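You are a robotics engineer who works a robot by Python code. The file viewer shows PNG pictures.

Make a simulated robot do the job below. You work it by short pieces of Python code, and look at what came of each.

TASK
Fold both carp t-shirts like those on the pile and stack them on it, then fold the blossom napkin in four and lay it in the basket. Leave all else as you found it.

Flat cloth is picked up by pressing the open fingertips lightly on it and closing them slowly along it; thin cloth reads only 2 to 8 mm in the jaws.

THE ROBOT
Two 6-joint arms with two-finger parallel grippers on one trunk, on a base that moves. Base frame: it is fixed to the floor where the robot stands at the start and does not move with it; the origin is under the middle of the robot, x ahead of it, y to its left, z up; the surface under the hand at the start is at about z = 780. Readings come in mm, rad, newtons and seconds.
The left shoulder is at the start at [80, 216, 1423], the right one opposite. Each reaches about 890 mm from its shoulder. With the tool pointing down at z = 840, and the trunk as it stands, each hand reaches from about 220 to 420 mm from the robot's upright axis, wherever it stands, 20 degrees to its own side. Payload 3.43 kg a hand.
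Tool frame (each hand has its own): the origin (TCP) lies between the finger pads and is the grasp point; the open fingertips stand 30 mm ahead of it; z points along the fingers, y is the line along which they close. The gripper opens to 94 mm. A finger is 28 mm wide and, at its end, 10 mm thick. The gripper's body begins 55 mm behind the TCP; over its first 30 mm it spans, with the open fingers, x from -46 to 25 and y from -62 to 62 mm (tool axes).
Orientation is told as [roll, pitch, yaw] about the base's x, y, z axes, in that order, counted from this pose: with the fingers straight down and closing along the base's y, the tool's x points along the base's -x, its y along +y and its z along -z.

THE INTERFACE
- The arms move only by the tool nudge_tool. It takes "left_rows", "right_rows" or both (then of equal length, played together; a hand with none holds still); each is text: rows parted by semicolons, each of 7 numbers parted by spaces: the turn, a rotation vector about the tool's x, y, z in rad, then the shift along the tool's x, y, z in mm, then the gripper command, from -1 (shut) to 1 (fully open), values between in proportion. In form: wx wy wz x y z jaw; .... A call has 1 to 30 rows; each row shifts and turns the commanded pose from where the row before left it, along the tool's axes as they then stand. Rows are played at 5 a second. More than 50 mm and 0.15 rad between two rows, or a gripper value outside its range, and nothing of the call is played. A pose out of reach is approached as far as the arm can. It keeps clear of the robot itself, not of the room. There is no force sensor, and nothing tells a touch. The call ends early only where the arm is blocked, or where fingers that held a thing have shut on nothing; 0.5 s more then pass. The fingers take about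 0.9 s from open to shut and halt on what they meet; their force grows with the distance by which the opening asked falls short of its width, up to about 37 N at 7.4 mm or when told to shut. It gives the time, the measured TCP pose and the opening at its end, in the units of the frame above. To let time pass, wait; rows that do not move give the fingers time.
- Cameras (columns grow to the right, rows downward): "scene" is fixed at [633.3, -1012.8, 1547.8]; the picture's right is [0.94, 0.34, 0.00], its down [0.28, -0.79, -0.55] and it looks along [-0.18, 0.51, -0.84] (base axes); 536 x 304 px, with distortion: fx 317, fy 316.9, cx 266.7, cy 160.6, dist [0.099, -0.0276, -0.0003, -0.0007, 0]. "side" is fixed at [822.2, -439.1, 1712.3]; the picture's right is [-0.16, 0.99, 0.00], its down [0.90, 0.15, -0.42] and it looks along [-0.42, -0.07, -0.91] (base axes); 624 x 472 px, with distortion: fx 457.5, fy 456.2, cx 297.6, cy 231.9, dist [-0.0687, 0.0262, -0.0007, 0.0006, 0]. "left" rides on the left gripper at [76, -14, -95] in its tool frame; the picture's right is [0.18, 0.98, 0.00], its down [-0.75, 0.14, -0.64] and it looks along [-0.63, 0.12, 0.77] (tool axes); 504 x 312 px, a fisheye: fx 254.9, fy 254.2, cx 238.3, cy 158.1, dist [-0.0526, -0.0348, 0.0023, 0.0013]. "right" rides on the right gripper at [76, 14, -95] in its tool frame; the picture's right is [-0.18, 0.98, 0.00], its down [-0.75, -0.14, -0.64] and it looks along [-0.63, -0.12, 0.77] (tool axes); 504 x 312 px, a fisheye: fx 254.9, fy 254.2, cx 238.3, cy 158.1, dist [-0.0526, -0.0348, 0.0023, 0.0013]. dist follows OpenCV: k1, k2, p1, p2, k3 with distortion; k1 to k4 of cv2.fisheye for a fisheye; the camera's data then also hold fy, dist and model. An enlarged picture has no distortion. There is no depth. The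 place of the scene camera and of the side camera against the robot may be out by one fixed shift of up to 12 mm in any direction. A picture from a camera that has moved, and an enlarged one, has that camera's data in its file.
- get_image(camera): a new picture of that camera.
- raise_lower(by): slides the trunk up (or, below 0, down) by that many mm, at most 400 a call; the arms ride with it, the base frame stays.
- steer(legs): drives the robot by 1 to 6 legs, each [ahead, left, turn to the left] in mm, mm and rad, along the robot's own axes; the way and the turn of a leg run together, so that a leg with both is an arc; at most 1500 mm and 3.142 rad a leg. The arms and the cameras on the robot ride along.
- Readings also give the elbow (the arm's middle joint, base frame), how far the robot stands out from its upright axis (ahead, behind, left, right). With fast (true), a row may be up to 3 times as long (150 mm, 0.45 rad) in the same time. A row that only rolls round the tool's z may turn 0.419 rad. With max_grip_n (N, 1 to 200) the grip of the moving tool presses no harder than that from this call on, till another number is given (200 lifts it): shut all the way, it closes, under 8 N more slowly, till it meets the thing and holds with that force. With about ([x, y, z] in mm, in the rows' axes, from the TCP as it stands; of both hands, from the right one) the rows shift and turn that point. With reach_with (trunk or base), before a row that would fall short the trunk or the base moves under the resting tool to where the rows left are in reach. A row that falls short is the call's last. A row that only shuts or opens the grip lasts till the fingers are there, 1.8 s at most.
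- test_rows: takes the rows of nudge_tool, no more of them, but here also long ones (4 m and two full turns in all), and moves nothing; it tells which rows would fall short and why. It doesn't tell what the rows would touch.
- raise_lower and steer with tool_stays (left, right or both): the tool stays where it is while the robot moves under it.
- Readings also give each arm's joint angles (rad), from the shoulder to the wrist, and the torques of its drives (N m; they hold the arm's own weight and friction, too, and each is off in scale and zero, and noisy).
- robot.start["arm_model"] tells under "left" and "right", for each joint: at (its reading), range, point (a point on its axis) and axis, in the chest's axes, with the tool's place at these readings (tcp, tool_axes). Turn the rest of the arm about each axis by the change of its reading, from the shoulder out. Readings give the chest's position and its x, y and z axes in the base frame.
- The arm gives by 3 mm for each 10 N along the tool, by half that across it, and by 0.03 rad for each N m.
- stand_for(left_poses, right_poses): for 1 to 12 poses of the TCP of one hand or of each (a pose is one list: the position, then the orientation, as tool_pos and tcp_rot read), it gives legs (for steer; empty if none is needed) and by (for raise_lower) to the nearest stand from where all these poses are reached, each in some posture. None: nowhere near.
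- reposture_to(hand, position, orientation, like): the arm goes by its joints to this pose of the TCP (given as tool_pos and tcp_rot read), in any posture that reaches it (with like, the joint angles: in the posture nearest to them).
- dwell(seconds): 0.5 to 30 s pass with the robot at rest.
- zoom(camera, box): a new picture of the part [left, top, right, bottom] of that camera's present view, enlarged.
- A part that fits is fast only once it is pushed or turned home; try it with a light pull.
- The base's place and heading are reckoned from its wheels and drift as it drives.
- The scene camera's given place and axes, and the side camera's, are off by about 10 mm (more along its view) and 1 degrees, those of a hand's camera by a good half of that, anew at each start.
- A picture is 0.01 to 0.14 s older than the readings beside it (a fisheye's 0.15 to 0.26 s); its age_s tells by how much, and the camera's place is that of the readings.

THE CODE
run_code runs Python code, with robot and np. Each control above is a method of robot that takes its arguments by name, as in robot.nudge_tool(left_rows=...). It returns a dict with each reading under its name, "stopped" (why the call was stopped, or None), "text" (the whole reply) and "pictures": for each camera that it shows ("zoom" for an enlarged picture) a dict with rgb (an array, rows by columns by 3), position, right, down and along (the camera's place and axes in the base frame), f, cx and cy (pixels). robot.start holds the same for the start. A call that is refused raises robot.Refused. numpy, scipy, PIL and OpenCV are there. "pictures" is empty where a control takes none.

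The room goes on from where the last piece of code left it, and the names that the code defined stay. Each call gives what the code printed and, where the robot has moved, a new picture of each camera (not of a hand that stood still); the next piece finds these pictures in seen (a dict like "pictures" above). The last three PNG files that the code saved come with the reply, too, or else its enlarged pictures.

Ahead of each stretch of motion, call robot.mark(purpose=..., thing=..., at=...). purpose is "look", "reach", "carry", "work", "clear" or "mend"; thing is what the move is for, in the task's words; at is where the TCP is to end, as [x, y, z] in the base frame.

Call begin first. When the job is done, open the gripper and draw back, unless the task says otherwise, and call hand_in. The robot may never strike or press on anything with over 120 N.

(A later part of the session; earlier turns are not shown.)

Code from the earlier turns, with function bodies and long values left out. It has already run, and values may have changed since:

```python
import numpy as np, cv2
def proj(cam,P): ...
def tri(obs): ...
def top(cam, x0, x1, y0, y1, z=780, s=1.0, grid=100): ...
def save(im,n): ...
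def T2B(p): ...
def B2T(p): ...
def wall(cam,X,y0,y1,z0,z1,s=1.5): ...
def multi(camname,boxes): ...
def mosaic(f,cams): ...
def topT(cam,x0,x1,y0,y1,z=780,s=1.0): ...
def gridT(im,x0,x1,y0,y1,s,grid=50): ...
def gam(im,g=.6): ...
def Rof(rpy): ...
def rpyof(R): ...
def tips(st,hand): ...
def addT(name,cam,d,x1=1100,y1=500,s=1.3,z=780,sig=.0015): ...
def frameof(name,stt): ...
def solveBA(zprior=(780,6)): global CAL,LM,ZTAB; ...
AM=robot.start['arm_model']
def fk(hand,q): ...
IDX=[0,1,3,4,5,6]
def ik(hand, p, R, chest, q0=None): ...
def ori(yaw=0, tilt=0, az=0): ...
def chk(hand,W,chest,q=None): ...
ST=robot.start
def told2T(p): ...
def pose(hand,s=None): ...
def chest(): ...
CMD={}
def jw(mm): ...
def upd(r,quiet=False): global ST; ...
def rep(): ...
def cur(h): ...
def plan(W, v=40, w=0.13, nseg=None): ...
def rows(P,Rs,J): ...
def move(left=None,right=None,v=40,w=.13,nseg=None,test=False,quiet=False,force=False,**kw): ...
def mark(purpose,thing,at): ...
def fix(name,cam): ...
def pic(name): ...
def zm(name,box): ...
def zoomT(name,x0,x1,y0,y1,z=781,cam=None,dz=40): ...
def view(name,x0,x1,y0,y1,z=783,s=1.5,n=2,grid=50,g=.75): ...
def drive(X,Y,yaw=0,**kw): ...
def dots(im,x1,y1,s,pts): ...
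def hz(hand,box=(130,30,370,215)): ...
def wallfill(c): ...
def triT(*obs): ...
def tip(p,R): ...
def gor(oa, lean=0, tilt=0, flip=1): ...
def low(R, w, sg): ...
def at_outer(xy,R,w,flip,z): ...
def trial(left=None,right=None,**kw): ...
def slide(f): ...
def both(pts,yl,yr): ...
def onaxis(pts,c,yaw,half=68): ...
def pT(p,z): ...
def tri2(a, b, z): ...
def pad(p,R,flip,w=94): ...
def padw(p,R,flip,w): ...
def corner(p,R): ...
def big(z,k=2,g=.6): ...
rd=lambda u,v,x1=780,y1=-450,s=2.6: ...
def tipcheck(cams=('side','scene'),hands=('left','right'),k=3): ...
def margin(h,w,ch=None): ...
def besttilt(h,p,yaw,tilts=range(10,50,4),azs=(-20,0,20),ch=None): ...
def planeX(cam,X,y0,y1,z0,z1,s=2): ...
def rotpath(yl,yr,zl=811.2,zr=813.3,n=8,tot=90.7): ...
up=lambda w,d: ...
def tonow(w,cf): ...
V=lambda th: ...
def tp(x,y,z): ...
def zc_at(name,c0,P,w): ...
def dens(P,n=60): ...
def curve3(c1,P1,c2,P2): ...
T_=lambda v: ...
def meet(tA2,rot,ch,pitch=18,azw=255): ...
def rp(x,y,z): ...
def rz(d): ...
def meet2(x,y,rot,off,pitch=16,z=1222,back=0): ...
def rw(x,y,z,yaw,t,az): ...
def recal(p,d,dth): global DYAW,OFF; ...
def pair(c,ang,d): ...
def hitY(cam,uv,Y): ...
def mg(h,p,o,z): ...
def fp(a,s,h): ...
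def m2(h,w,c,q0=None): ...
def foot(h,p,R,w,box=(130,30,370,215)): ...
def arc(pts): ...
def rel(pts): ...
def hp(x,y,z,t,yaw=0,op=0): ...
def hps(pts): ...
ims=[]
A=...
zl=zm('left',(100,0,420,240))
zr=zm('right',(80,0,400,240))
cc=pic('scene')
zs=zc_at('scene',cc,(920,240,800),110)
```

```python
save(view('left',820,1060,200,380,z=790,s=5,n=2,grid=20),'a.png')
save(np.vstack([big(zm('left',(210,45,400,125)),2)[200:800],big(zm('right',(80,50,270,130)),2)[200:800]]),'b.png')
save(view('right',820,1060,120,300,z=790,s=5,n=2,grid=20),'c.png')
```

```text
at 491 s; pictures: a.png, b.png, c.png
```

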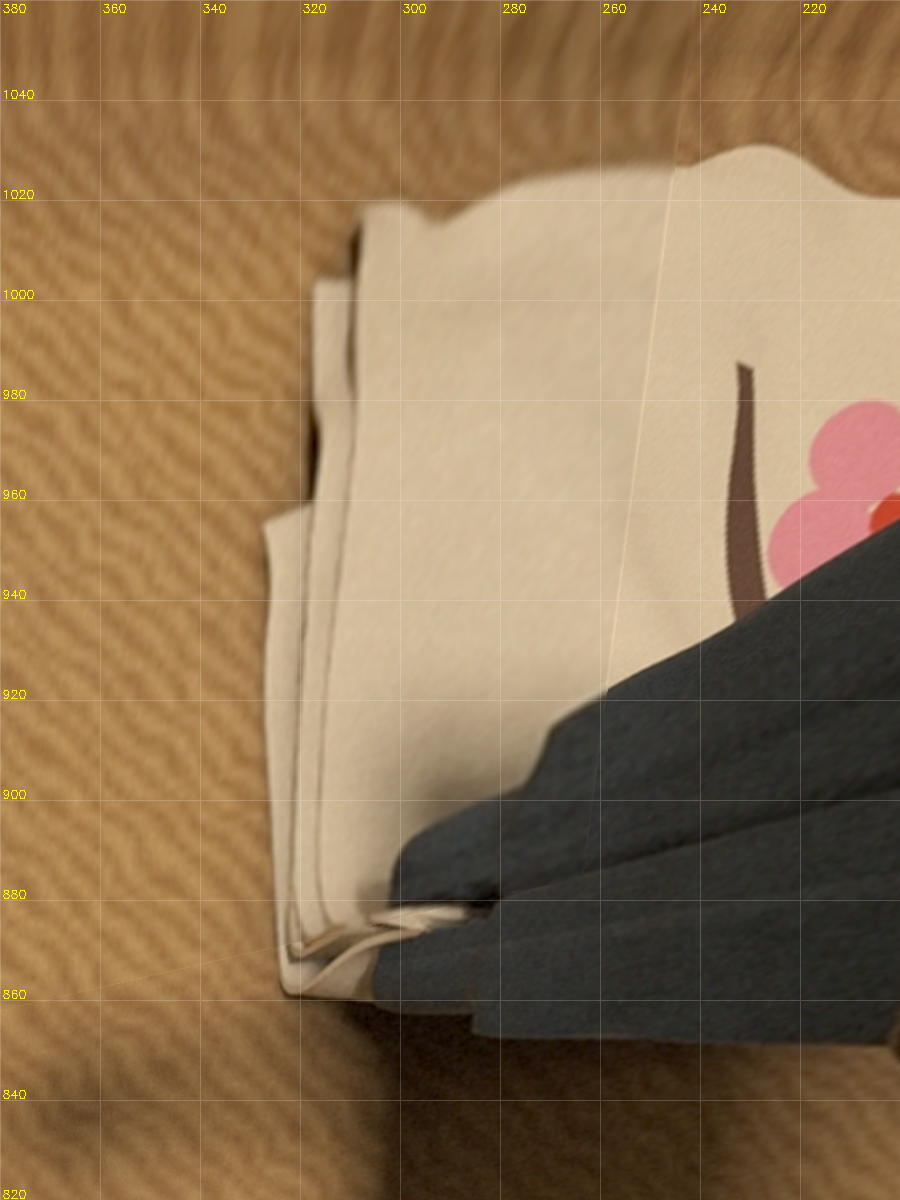

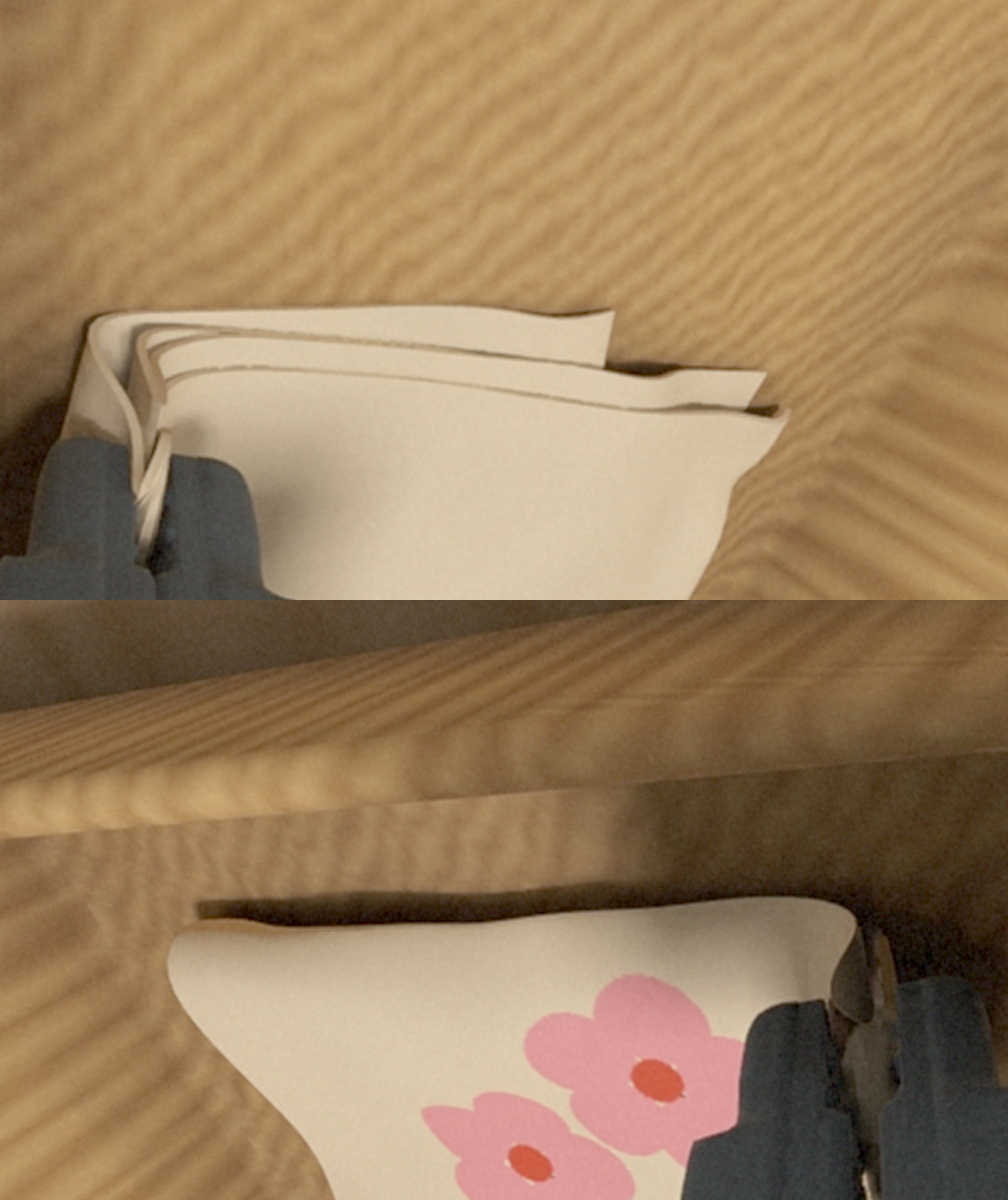

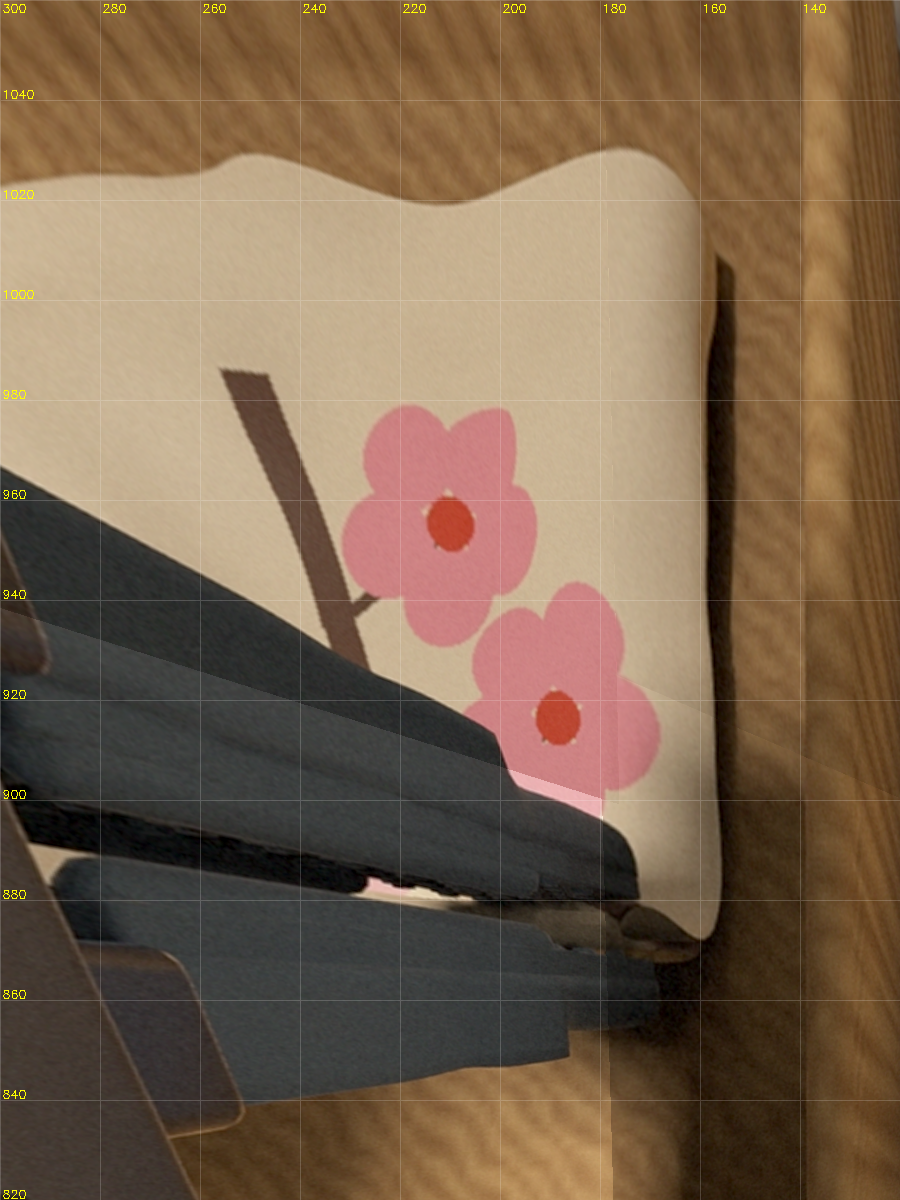

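```python
ch=chest()
def hp2(x,z,t,y=236,op=0,az=12):
    return tip((x,y+64.9,z),ori(-90,t,0))+(op,),tip((x,y-64.9,z),ori(90,t,az))+(op,)
def info(h,w,c):
    q,e,pts=ik(h,w[0],w[1],c,ST[h+'_joint angles']); rg=np.array(AM[h]['range'])[IDX]
    m=min((q[IDX]-rg[:,0]).min(),(rg[:,1]-q[IDX]).min()) if e<.5 else -e/100
    return round(float(m),2),pts[3].round().tolist()
print(ST.get('left_elbow'),[k for k in ST if 'elbow' in k]); print(ik('left',*pose('left'),ch,ST['left_joint angles'])[2].round())
for cz in (1270,1250,1230):
    c=(ch[0],ch[1],cz,ch[3]); print('chest',cz)
    for x,z,t in ((835,962,28),(835,962,22),(880,925,25),(930,880,25),(965,830,24),(982,803,24),(982,803,20),(1005,803,30),(1005,860,30)):
        a,b=hp2(x,z,t); print('  ',x,z,t,info('left',a,c),info('right',b,c))
```

```text
[540.0, 162.0, 1029.0] ['left_elbow', 'right_elbow']
[[ 273.  365. 1446.]
 [ 273.  366. 1344.]
 [ 318.  360. 1245.]
 [ 456.  343. 1029.]
 [ 561.  330. 1004.]
 [ 774.  304. 1028.]
 [ 800.  304.  964.]]
chest 1270
   835 962 28 (0.13, [477.0, 336.0, 970.0]) (0.21, [487.0, 35.0, 991.0])
   835 962 22 (0.04, [497.0, 335.0, 984.0]) (0.13, [504.0, 40.0, 1008.0])
   880 925 25 (0.26, [501.0, 337.0, 987.0]) (0.35, [512.0, 35.0, 1013.0])
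   930 880 25 (0.48, [525.0, 336.0, 1008.0]) (0.59, [539.0, 36.0, 1041.0])
   965 830 24 (0.71, [552.0, 335.0, 1037.0]) (0.53, [575.0, 43.0, 1094.0])
   982 803 24 (0.64, [572.0, 334.0, 1064.0]) (-0.11, [594.0, 47.0, 1136.0])
   982 803 20 (0.45, [592.0, 333.0, 1096.0]) (-0.21, [596.0, 46.0, 1140.0])
   1005 803 30 (0.57, [576.0, 334.0, 1070.0]) (-0.15, [593.0, 44.0, 1130.0])
   1005 860 30 (0.81, [570.0, 334.0, 1060.0]) (0.31, [597.0, 45.0, 1140.0])
chest 1250
   835 962 28 (0.08, [488.0, 335.0, 957.0]) (0.16, [495.0, 38.0, 979.0])
   835 962 22 (-0.01, [506.0, 334.0, 971.0]) (0.08, [512.0, 43.0, 996.0])
   880 925 25 (0.21, [509.0, 336.0, 974.0]) (0.3, [518.0, 38.0, 999.0])
   930 880 25 (0.43, [529.0, 336.0, 993.0]) (0.54, [542.0, 38.0, 1025.0])
   965 830 24 (0.65, [553.0, 335.0, 1018.0]) (0.63, [572.0, 42.0, 1069.0])
   982 803 24 (0.73, [569.0, 334.0, 1040.0]) (-0.06, [598.0, 48.0, 1126.0])
   982 803 20 (0.58, [586.0, 333.0, 1067.0]) (-0.15, [600.0, 48.0, 1130.0])
   1005 803 30 (0.67, [572.0, 334.0, 1043.0]) (-0.09, [597.0, 45.0, 1121.0])
   1005 860 30 (0.77, [570.0, 334.0, 1041.0]) (0.47, [590.0, 43.0, 1104.0])
chest 1230
   835 962 28 (0.03, [499.0, 333.0, 946.0]) (0.12, [503.0, 42.0, 967.0])
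   835 962 22 (-0.11, [510.0, 333.0, 955.0]) (0.04, [519.0, 47.0, 984.0])
   880 925 25 (0.17, [517.0, 335.0, 961.0]) (0.26, [524.0, 40.0, 986.0])
   930 880 25 (0.39, [534.0, 335.0, 978.0]) (0.49, [545.0, 39.0, 1009.0])
   965 830 24 (0.6, [555.0, 335.0, 1001.0]) (0.7, [571.0, 42.0, 1047.0])
   982 803 24 (0.74, [568.0, 334.0, 1019.0]) (0.18, [602.0, 50.0, 1117.0])
   982 803 20 (0.66, [584.0, 334.0, 1043.0]) (-0.1, [603.0, 49.0, 1120.0])
   1005 803 30 (0.75, [570.0, 334.0, 1021.0]) (-0.03, [601.0, 47.0, 1111.0])
   1005 860 30 (0.72, [572.0, 334.0, 1024.0]) (0.56, [588.0, 42.0, 1079.0])
at 491 s; pictures: none, as the robot has not moved
```

```python
def clr(h,w,c):
    q,e,pts=ik(h,w[0],w[1],c,ST[h+'_joint angles']); rg=np.array(AM[h]['range'])[IDX]
    m=min((q[IDX]-rg[:,0]).min(),(rg[:,1]-q[IDX]).min()) if e<.5 else -e/100
    P=np.vstack([np.linspace(pts[i],pts[i+1],12) for i in range(1,len(pts)-1)])
    lo=np.array([485,145,780]); hi=np.array([735,340,892]); d=np.linalg.norm(np.maximum(0,np.maximum(lo-P,P-hi)),axis=1).min()
    return round(float(m),2),int(d)
c=ch; print('now',clr('left',pose('left'),c),clr('right',pose('right'),c))
for cz,pts in ((1343,((870,900,22),(840,962,26),(835,945,26),(880,925,26),(920,893,27),(935,875,27))),(1290,((920,893,27),(950,850,28),(975,803,30),(975,803,34),(998,806,36))),(1270,((920,893,27),(950,850,28),(975,803,26),(975,803,30),(998,806,34),(998,850,34))),(1255,((920,893,27),(950,850,28),(975,803,24),(975,803,28),(998,806,32),(998,850,32)))):
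    c=(ch[0],ch[1],cz,ch[3]); print('chest',cz)
    for x,z,t in pts:
        a,b=hp2(x,z,t,az=18); print('  ',x,z,t,clr('left',a,c),clr('right',b,c))
```

```text
now (0.71, 96) (0.79, 97)
chest 1343
   870 900 22 (0.46, 148) (0.54, 178)
   840 962 26 (0.3, 139) (0.37, 193)
   835 945 26 (0.34, 135) (0.41, 184)
   880 925 26 (0.47, 148) (0.55, 190)
   920 893 27 (0.65, 156) (0.75, 186)
   935 875 27 (0.74, 156) (0.83, 183)
chest 1290
   920 893 27 (0.51, 121) (0.6, 165)
   950 850 28 (0.71, 120) (0.83, 161)
   975 803 30 (0.79, 115) (0.28, 150)
   975 803 34 (0.87, 103) (0.52, 130)
   998 806 36 (0.72, 111) (-0.04, 147)
chest 1270
   920 893 27 (0.45, 105) (0.55, 155)
   950 850 28 (0.65, 108) (0.77, 152)
   975 803 26 (0.78, 115) (-0.01, 160)
   975 803 30 (0.87, 101) (0.51, 137)
   998 806 34 (0.77, 107) (-0.01, 151)
   998 850 34 (0.88, 120) (0.61, 163)
chest 1255
   920 893 27 (0.42, 94) (0.51, 148)
   950 850 28 (0.61, 99) (0.72, 145)
   975 803 24 (0.78, 112) (-0.01, 163)
   975 803 28 (0.82, 97) (0.52, 137)
   998 806 32 (0.79, 103) (0.25, 151)
   998 850 32 (0.81, 117) (0.61, 163)
at 491 s; pictures: none, as the robot has not moved
```

```python
def hps2(pts):
    W=[hp2(x,z,t,238,0,az) for x,z,t,az in pts]; return dict(left=[w[0] for w in W],right=[w[1] for w in W])
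mark('mend','blossom napkin',(960,238,830))
move(**hps2([(876,860,24,2),(874,930,27,5),(846,962,28,8)]),v=[18,22,16])
zl=zm('left',(115,15,295,150)); zr=zm('right',(200,15,380,150)); cc=pic('scene'); zs=zc_at('scene',cc,(850,230,870),110)
save(np.hstack([big(zl,1.5),big(zr,1.5)]),'a.png'); save(big(zs,2.2,.7),'b.png')
```

```text
10 rows
t 494.0 stopped None chest [ 195.155  149.375 1343.5      0.004]
  left [832.  300.2 989.7] z [ 0.47 -0.   -0.88] y [ 0.88 -0.    0.47] w 3.4 tq [1.38, 12.5, 0.98, 8.43, -0.28, 0.61, -0.01] cmd-meas [-0.1  2.7 -1.2]
  right [831.4 168.9 988.9] z [ 0.46  0.07 -0.88] y [-0.89  0.02 -0.46] w 7.8 tq [0.87, 14.64, -0.59, 9.17, -0.33, 0.62, -0.15] cmd-meas [ 0.7  2.2 -0.4]
at 496 s; pictures: scene, right, left, side, a.png, b.png
```

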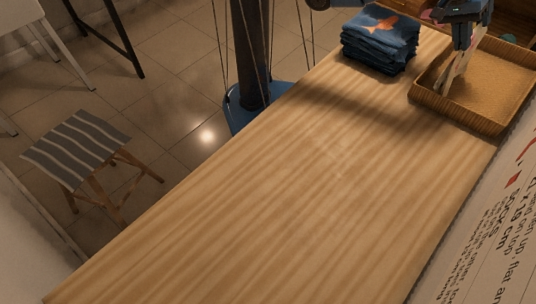

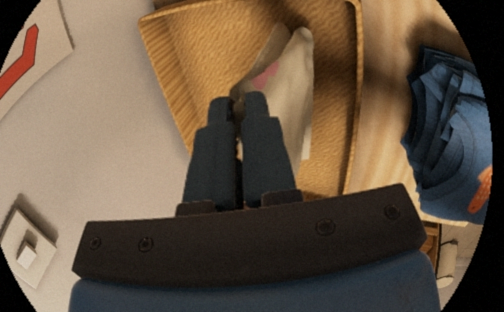

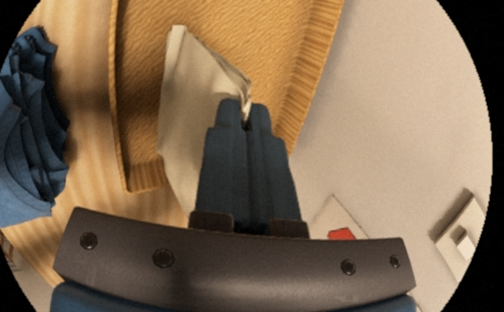

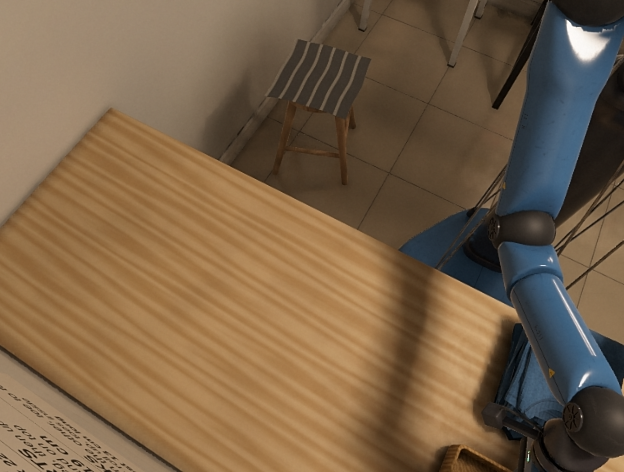

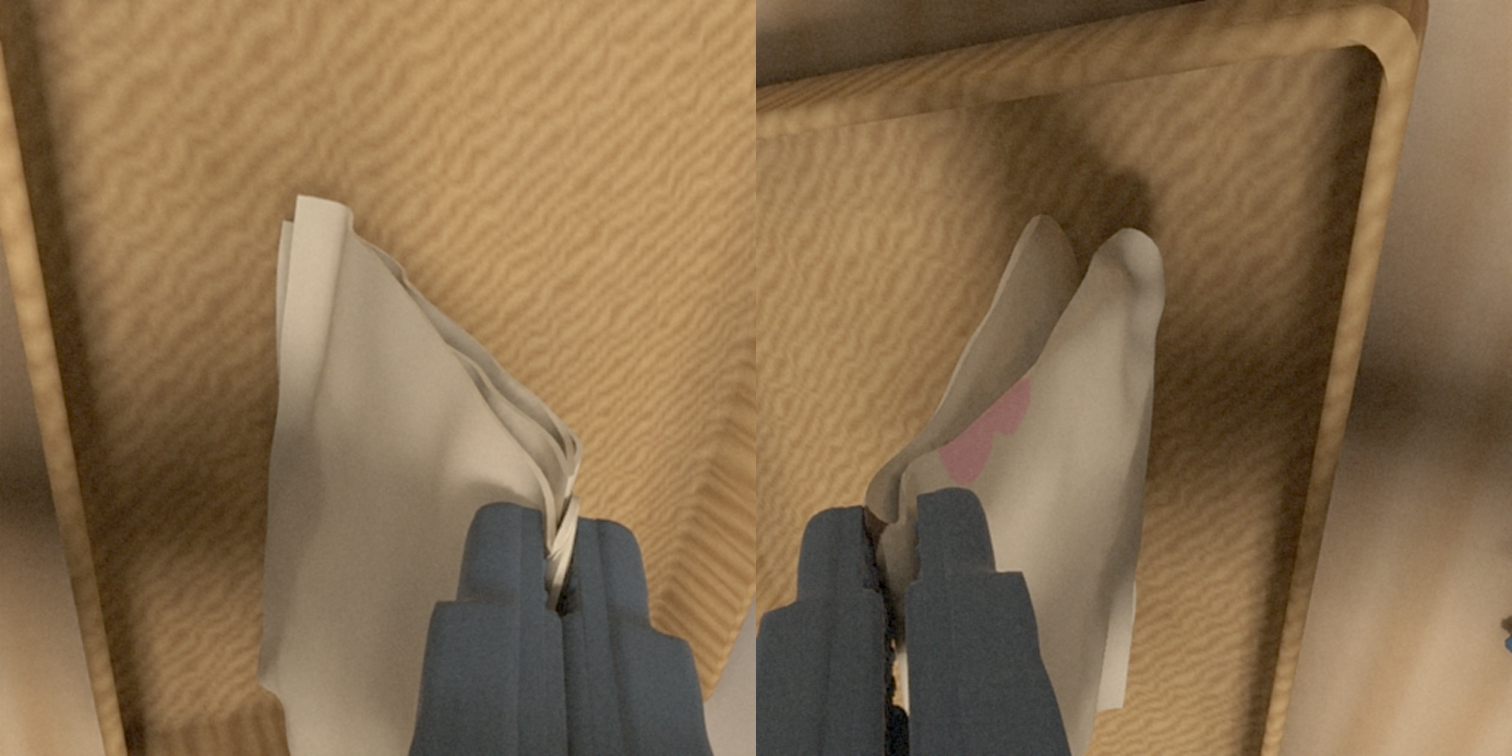

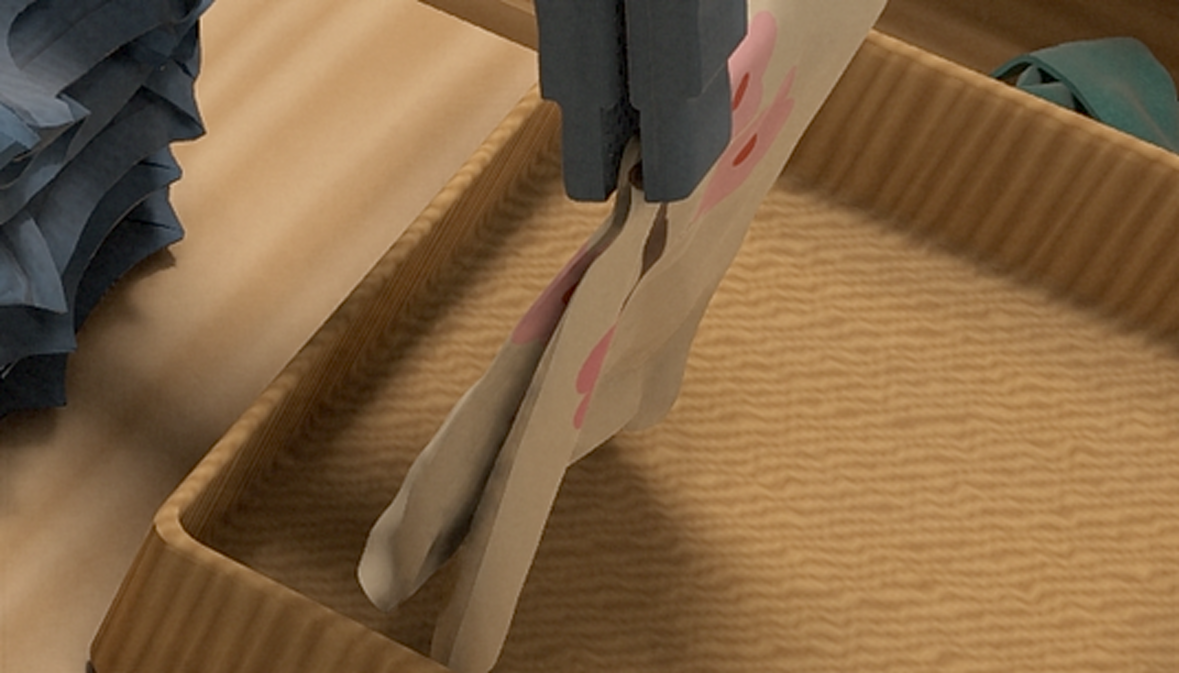

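```python
move(**hps2([(832,948,27,9),(866,931,27,11),(900,912,27,14),(925,888,27,17)]),v=[10,14,16,16])
r=robot.raise_lower(by=-78,tool_stays='both');CMD.clear();upd(r); print(r['stopped'])
move(**hps2([(953,850,28,18),(970,822,29,18),(977,808,30,18)]),v=[16,14,8])
zl=zm('left',(80,0,400,240)); zr=zm('right',(100,0,420,240)); cc=pic('scene'); zs=zc_at('scene',cc,(920,240,800),110)
save(np.hstack([big(zl,1.5),big(zr,1.5)]),'a.png'); save(big(zs,2.2,.7),'b.png')
save(view('left',800,1040,200,380,z=790,s=4,n=2,grid=20),'c.png')
```

```text
11 rows
t 499.0 stopped None chest [ 195.155  149.375 1343.5      0.004]
  left [911.3 300.  916.1] z [ 0.46 -0.   -0.89] y [ 0.89 -0.    0.46] w 3.4 tq [2.05, 14.06, 0.96, 10.04, -0.37, 0.52, -0.07] cmd-meas [ 0.1  2.9 -1.4]
  right [911.8 167.2 915.5] z [ 0.43  0.13 -0.89] y [-0.9   0.03 -0.43] w 7.8 tq [1.05, 17.02, -0.47, 9.85, -0.34, 0.75, -0.12] cmd-meas [ 0.2  2.  -0.8]
t 500.7 stopped None chest [ 194.617  149.39  1265.4      0.004]
  left [911.5 299.7 917.3] z [ 0.46 -0.   -0.89] y [ 0.89 -0.    0.46] w 3.4 tq [1.38, 14.94, 1.03, 8.88, -0.22, 0.62, -0.01] 
  right [911.5 167.6 916.6] z [ 0.43  0.13 -0.89] y [-0.9   0.03 -0.43] w 7.8 tq [0.24, 17.51, -0.65, 9.23, -0.26, 0.94, -0.09] 
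None
9 rows
t 503.0 stopped None chest [ 194.711  149.425 1265.5      0.004]
  left [961.8 303.1 833.2] z [ 0.5  -0.   -0.87] y [ 0.87 -0.    0.5 ] w 3.4 tq [2.57, 15.4, 0.87, 9.6, -0.6, 0.59, -0.03] cmd-meas [ 0.2 -0.2  0.8]
  right [962.6 169.2 832.9] z [ 0.47  0.16 -0.87] y [-0.88  0.04 -0.47] w 7.8 tq [1.88, 18.67, -0.69, 9.15, -0.48, 0.62, -0.06] cmd-meas [ 0.1 -0.7  1.1]
at 503 s; pictures: scene, right, left, side, a.png, b.png, c.png
```

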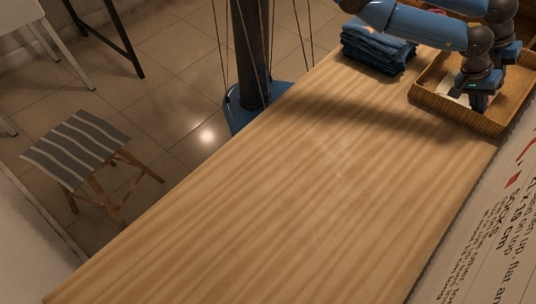

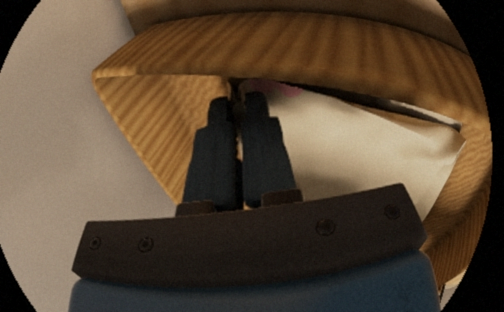

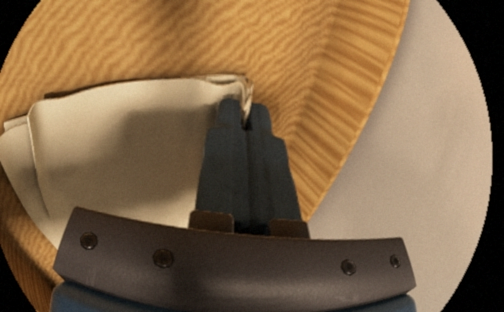

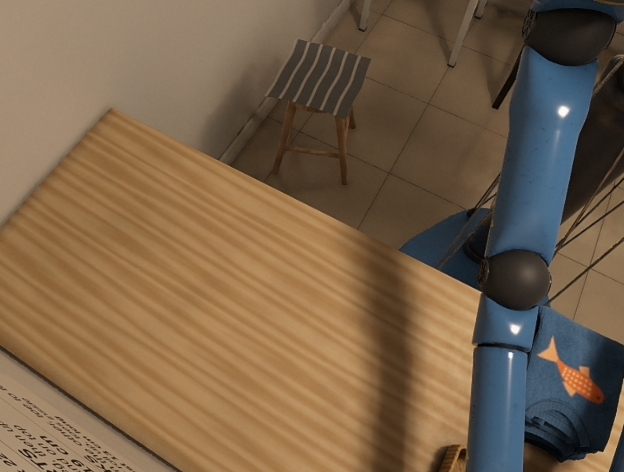

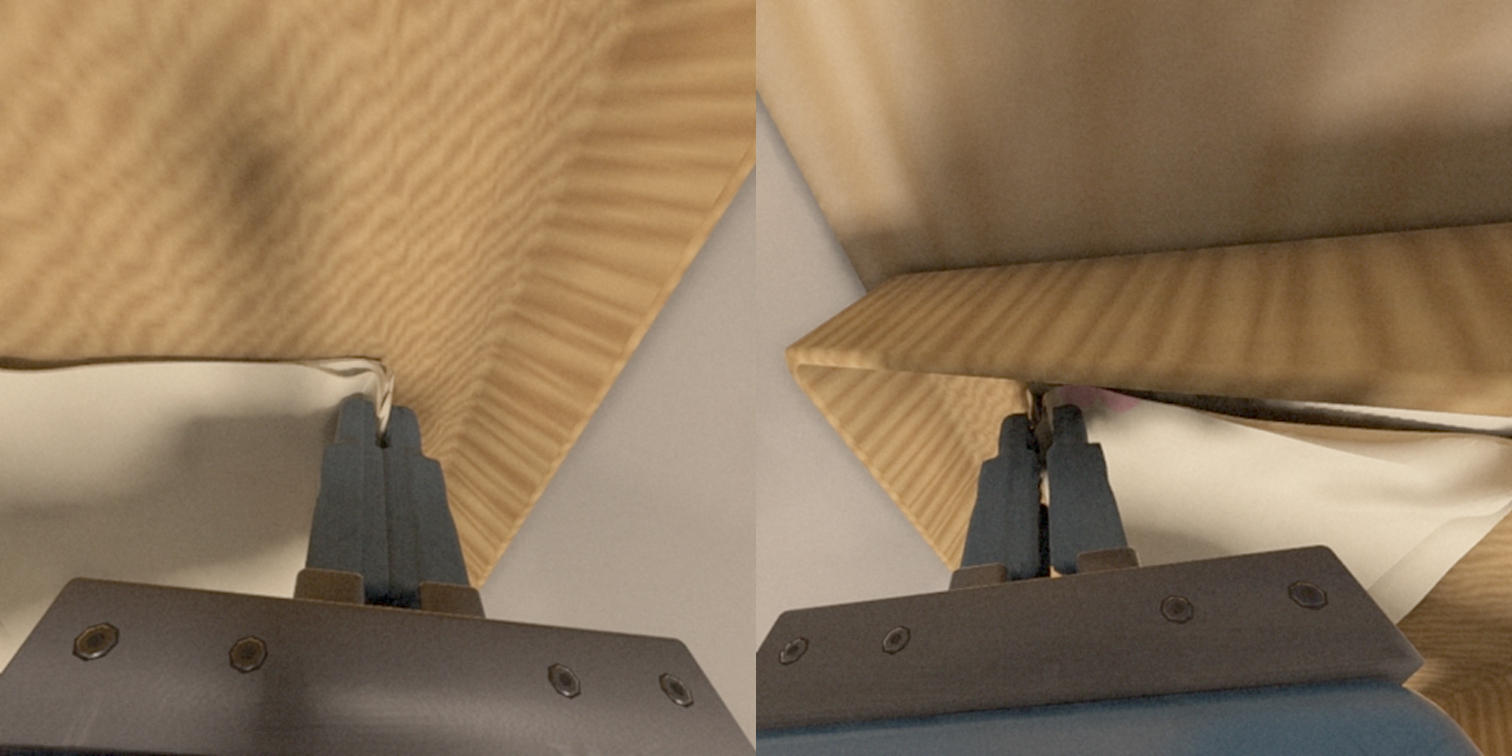

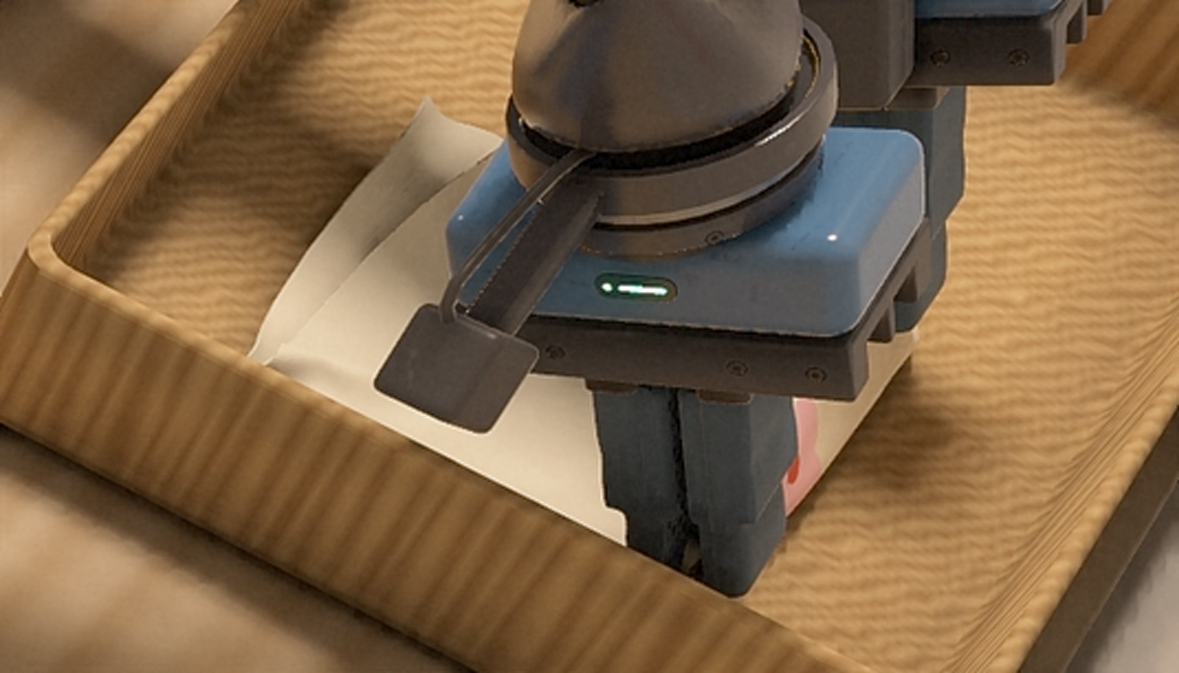

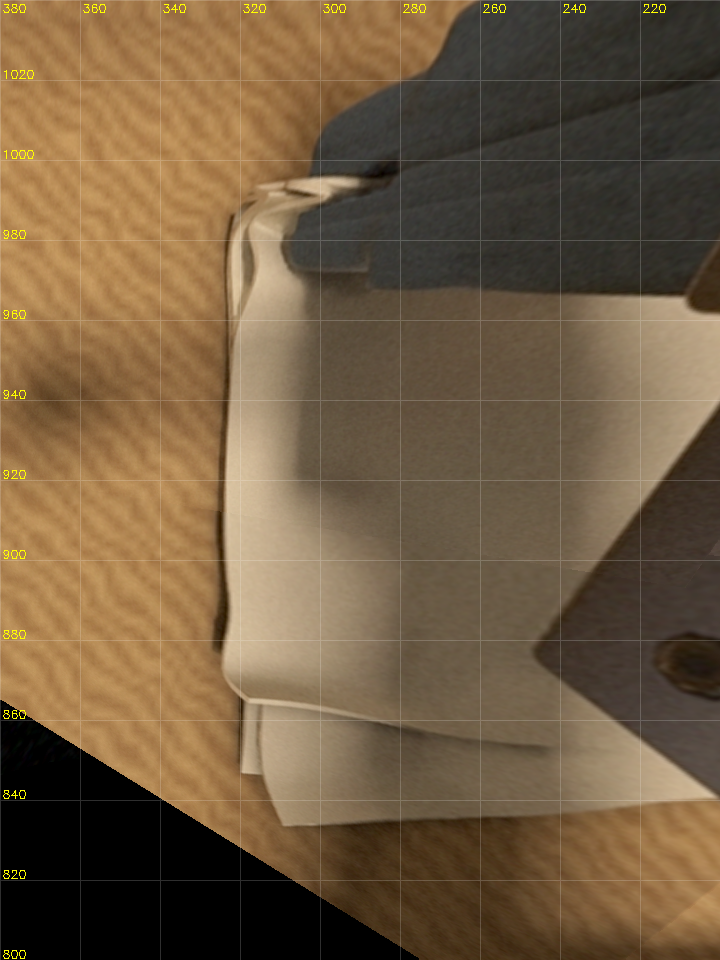

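```python
d={}
for h,fl in (('left',-1),('right',1)):
    p,R=cur(h); w0=ST[h+'_gripper_width']; pn=p+R@np.array([0,fl*w0/2,30])
    def Rt(t): return ori(-90,t,0) if h=='left' else ori(90,t,18)
    d[h]=[pad(pn+[1,0,-1],Rt(30),fl,26)+(26,),pad(pn+[2,0,-1],Rt(30),fl,26)+(26,),pad(pn+[20,0,1],Rt(34),fl,26)+(26,),pad(pn+[18,0,30],Rt(34),fl,28)+(28,),pad(pn+[-18,0,85],Rt(32),fl,36)+(36,)]
mark('clear','blossom napkin',(955,236,925))
move(**d,nseg=[2,2,3,2,3])
zl=zm('left',(20,0,340,240)); zr=zm('right',(160,0,480,240)); cc=pic('scene'); zs=zc_at('scene',cc,(920,240,800),110)
save(np.hstack([big(zl,1.5),big(zr,1.5)]),'a.png'); save(big(zs,2.2,.7),'b.png')
```

```text
12 rows
t 506.5 stopped None chest [ 194.523  149.356 1265.7      0.004]
  left [957.  302.8 925.7] z [ 0.53  0.01 -0.85] y [ 0.85 -0.    0.53] w 35.6 tq [0.6, 16.29, 1.21, 9.43, -0.07, 0.66, -0.05] cmd-meas [-0.1  0.1  1.4]
  right [955.7 166.9 924.8] z [ 0.5   0.16 -0.85] y [-0.86  0.04 -0.5 ] w 36.6 tq [-0.04, 19.04, -0.82, 9.16, -0.13, 1.07, -0.07] cmd-meas [0.3 0.7 0.9]
at 507 s; pictures: scene, right, left, side, a.png, b.png
```

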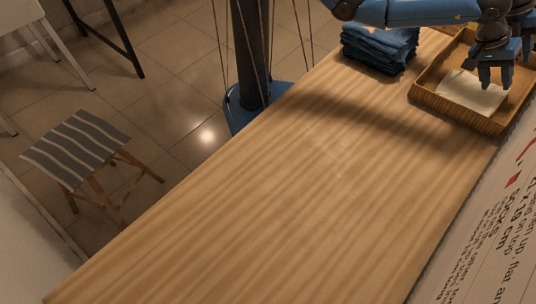

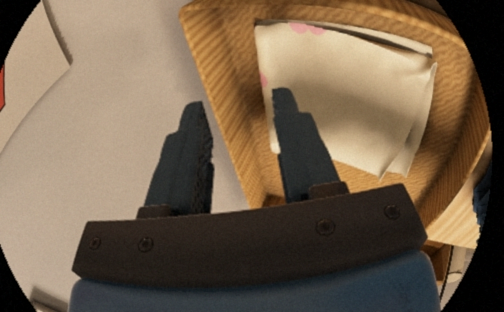

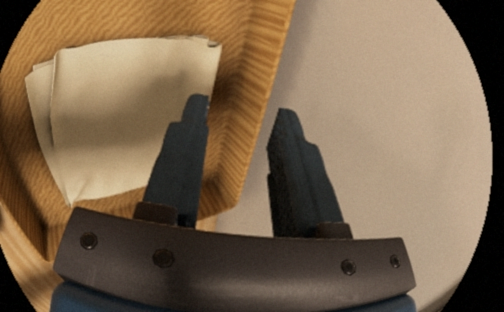

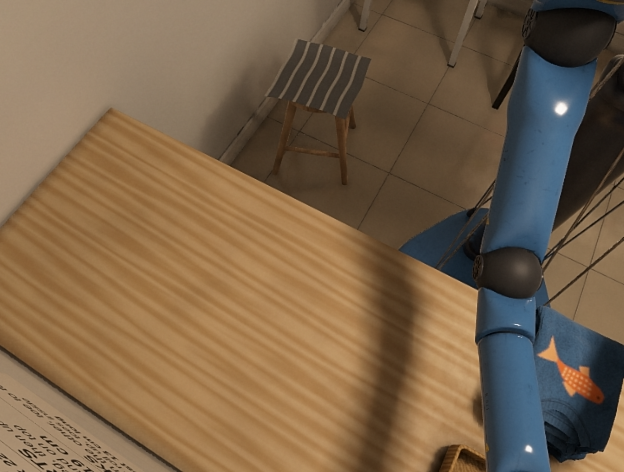

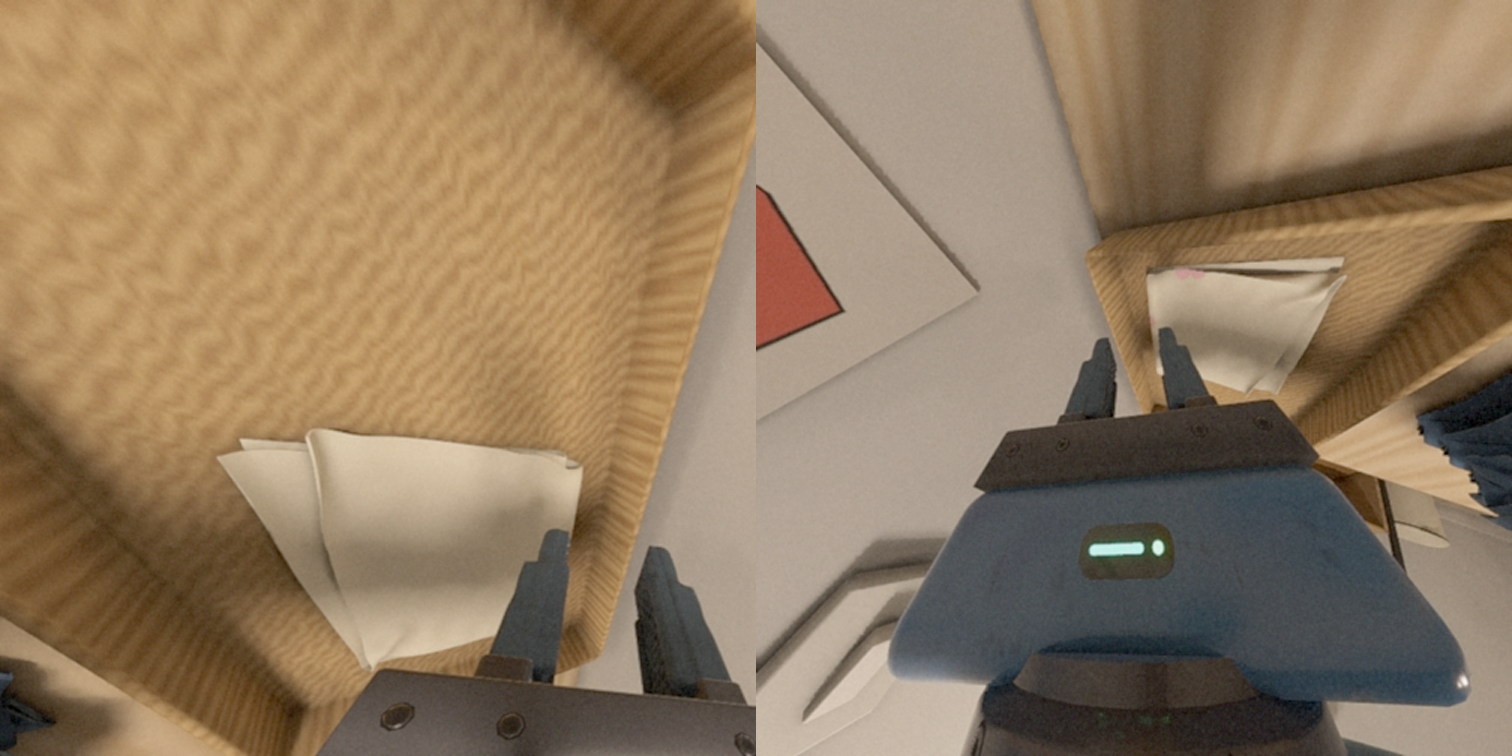

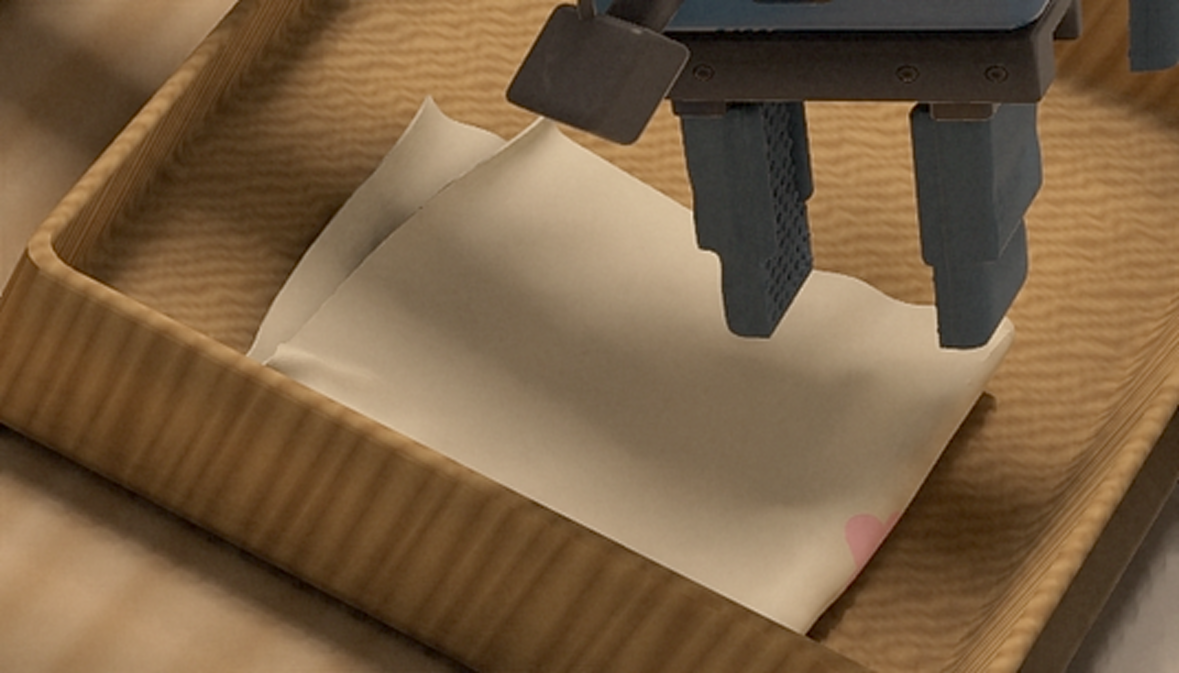

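```python
a=view('left',800,1060,120,360,z=794,s=3.2,n=2,grid=20); b=view('right',800,1060,120,360,z=794,s=3.2,n=2,grid=20)
save(np.hstack([a,b]),'a.png')
z1=zm('left',(15,25,235,110)); z2=zm('right',(245,5,455,90))
save(np.vstack([big(z1,2.2)[300:850],big(z2,2.2)[300:850]]),'b.png')
```

```text
at 507 s; pictures: a.png, b.png
```

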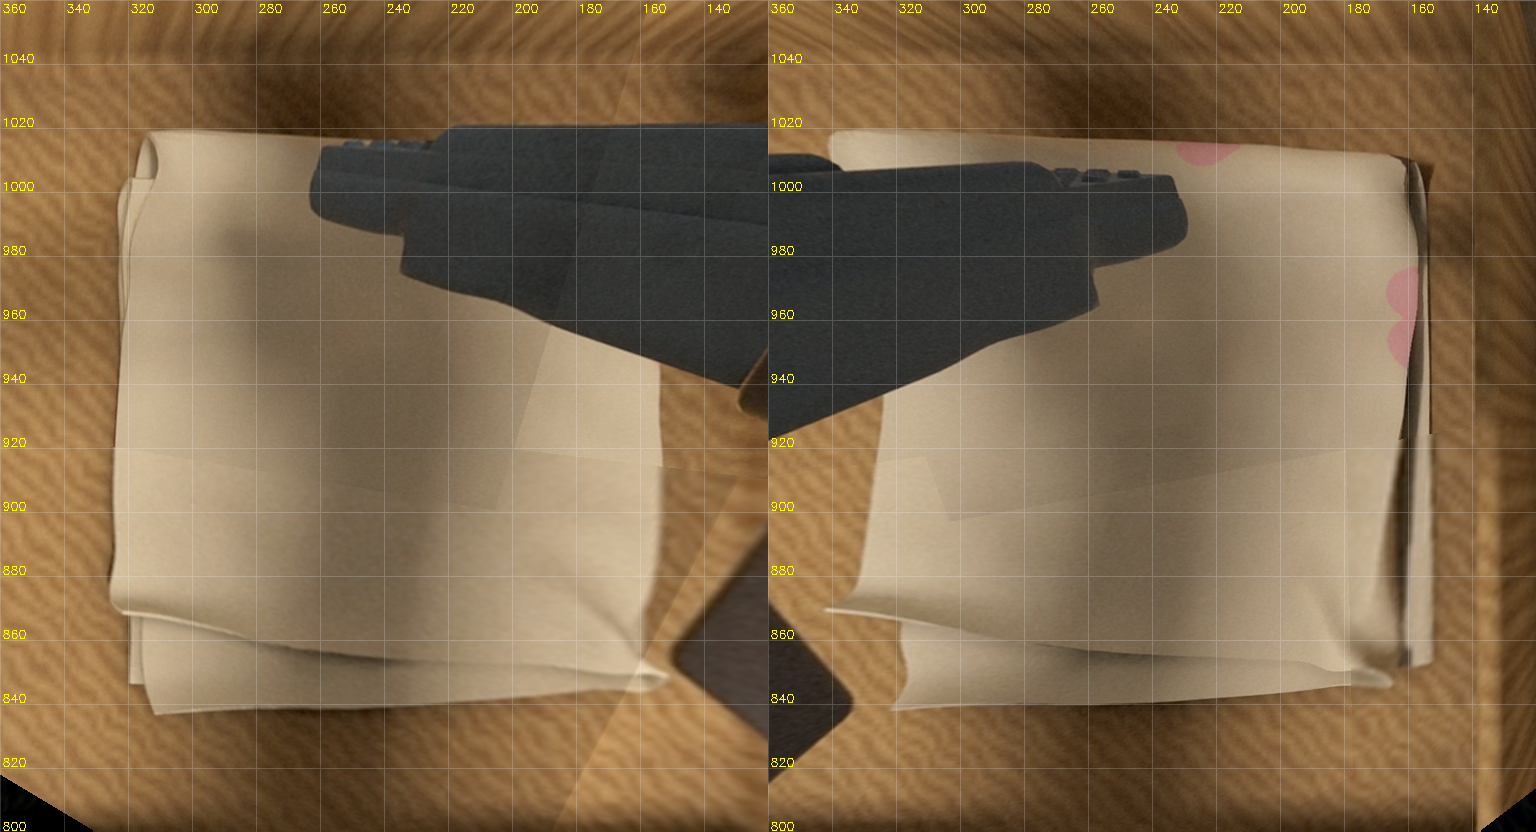

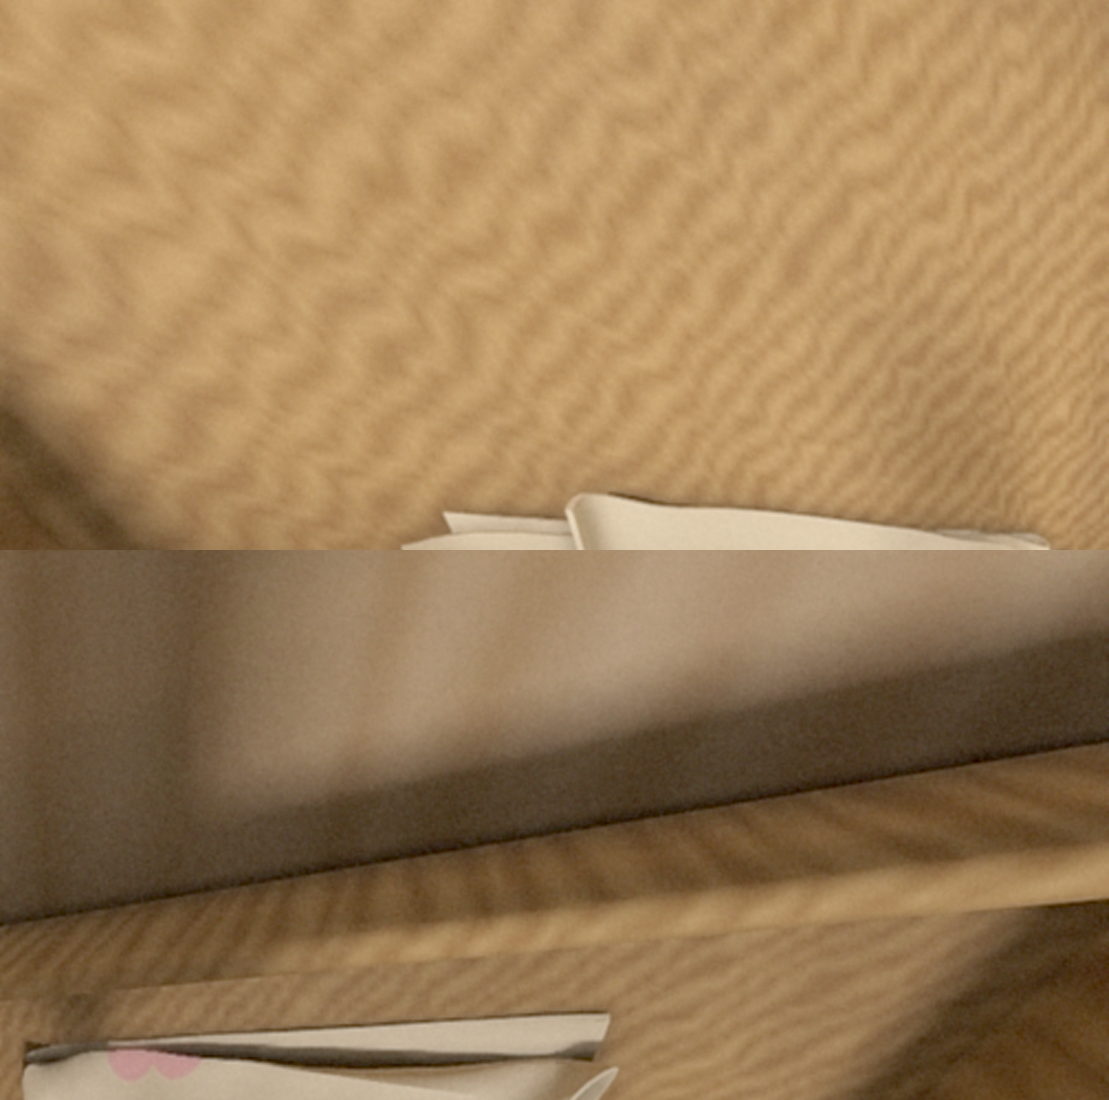

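```python
mark('clear','blossom napkin',(770,236,1120))
r=robot.raise_lower(by=160);CMD.clear();upd(r,True)
move(left=[tip((790,330,1095),ori(-90,32,0))+(94,)],right=[tip((790,140,1095),ori(90,32,8))+(94,)],v=40)
cc=pic('scene'); cs=pic('side')
save(big(zm('scene',(325,0,536,150)),2.4,.7),'a.png')
save(np.hstack([cv2.resize(gam(pic('left')['rgb'],.7),None,fx=1.5,fy=1.5),cv2.resize(gam(pic('right')['rgb'],.7),None,fx=1.5,fy=1.5)]),'b.png')
save(np.hstack([view('scene',450,760,110,390,z=885,s=2.2),view('side',450,760,110,390,z=885,s=2.2)]),'c.png')
```

```text
5 rows
t 511.2 stopped None chest [ 194.301  149.381 1425.1      0.004]
  left [ 772.6  329.9 1122.8] z [ 0.53 -0.01 -0.85] y [0.85 0.   0.53] w 93.9 tq [0.68, 10.09, 1.04, 8.23, -0.1, 0.62, 0.02] cmd-meas [ 1.5  0.1 -2.4]
  right [ 772.2  138.1 1121.6] z [ 0.52  0.08 -0.85] y [-0.85  0.02 -0.52] w 93.6 tq [-0.46, 12.24, -0.46, 7.93, -0.21, 1.01, -0.05] cmd-meas [ 2.1 -0.4 -1.2]
at 511 s; pictures: scene, right, left, side, a.png, b.png, c.png
```

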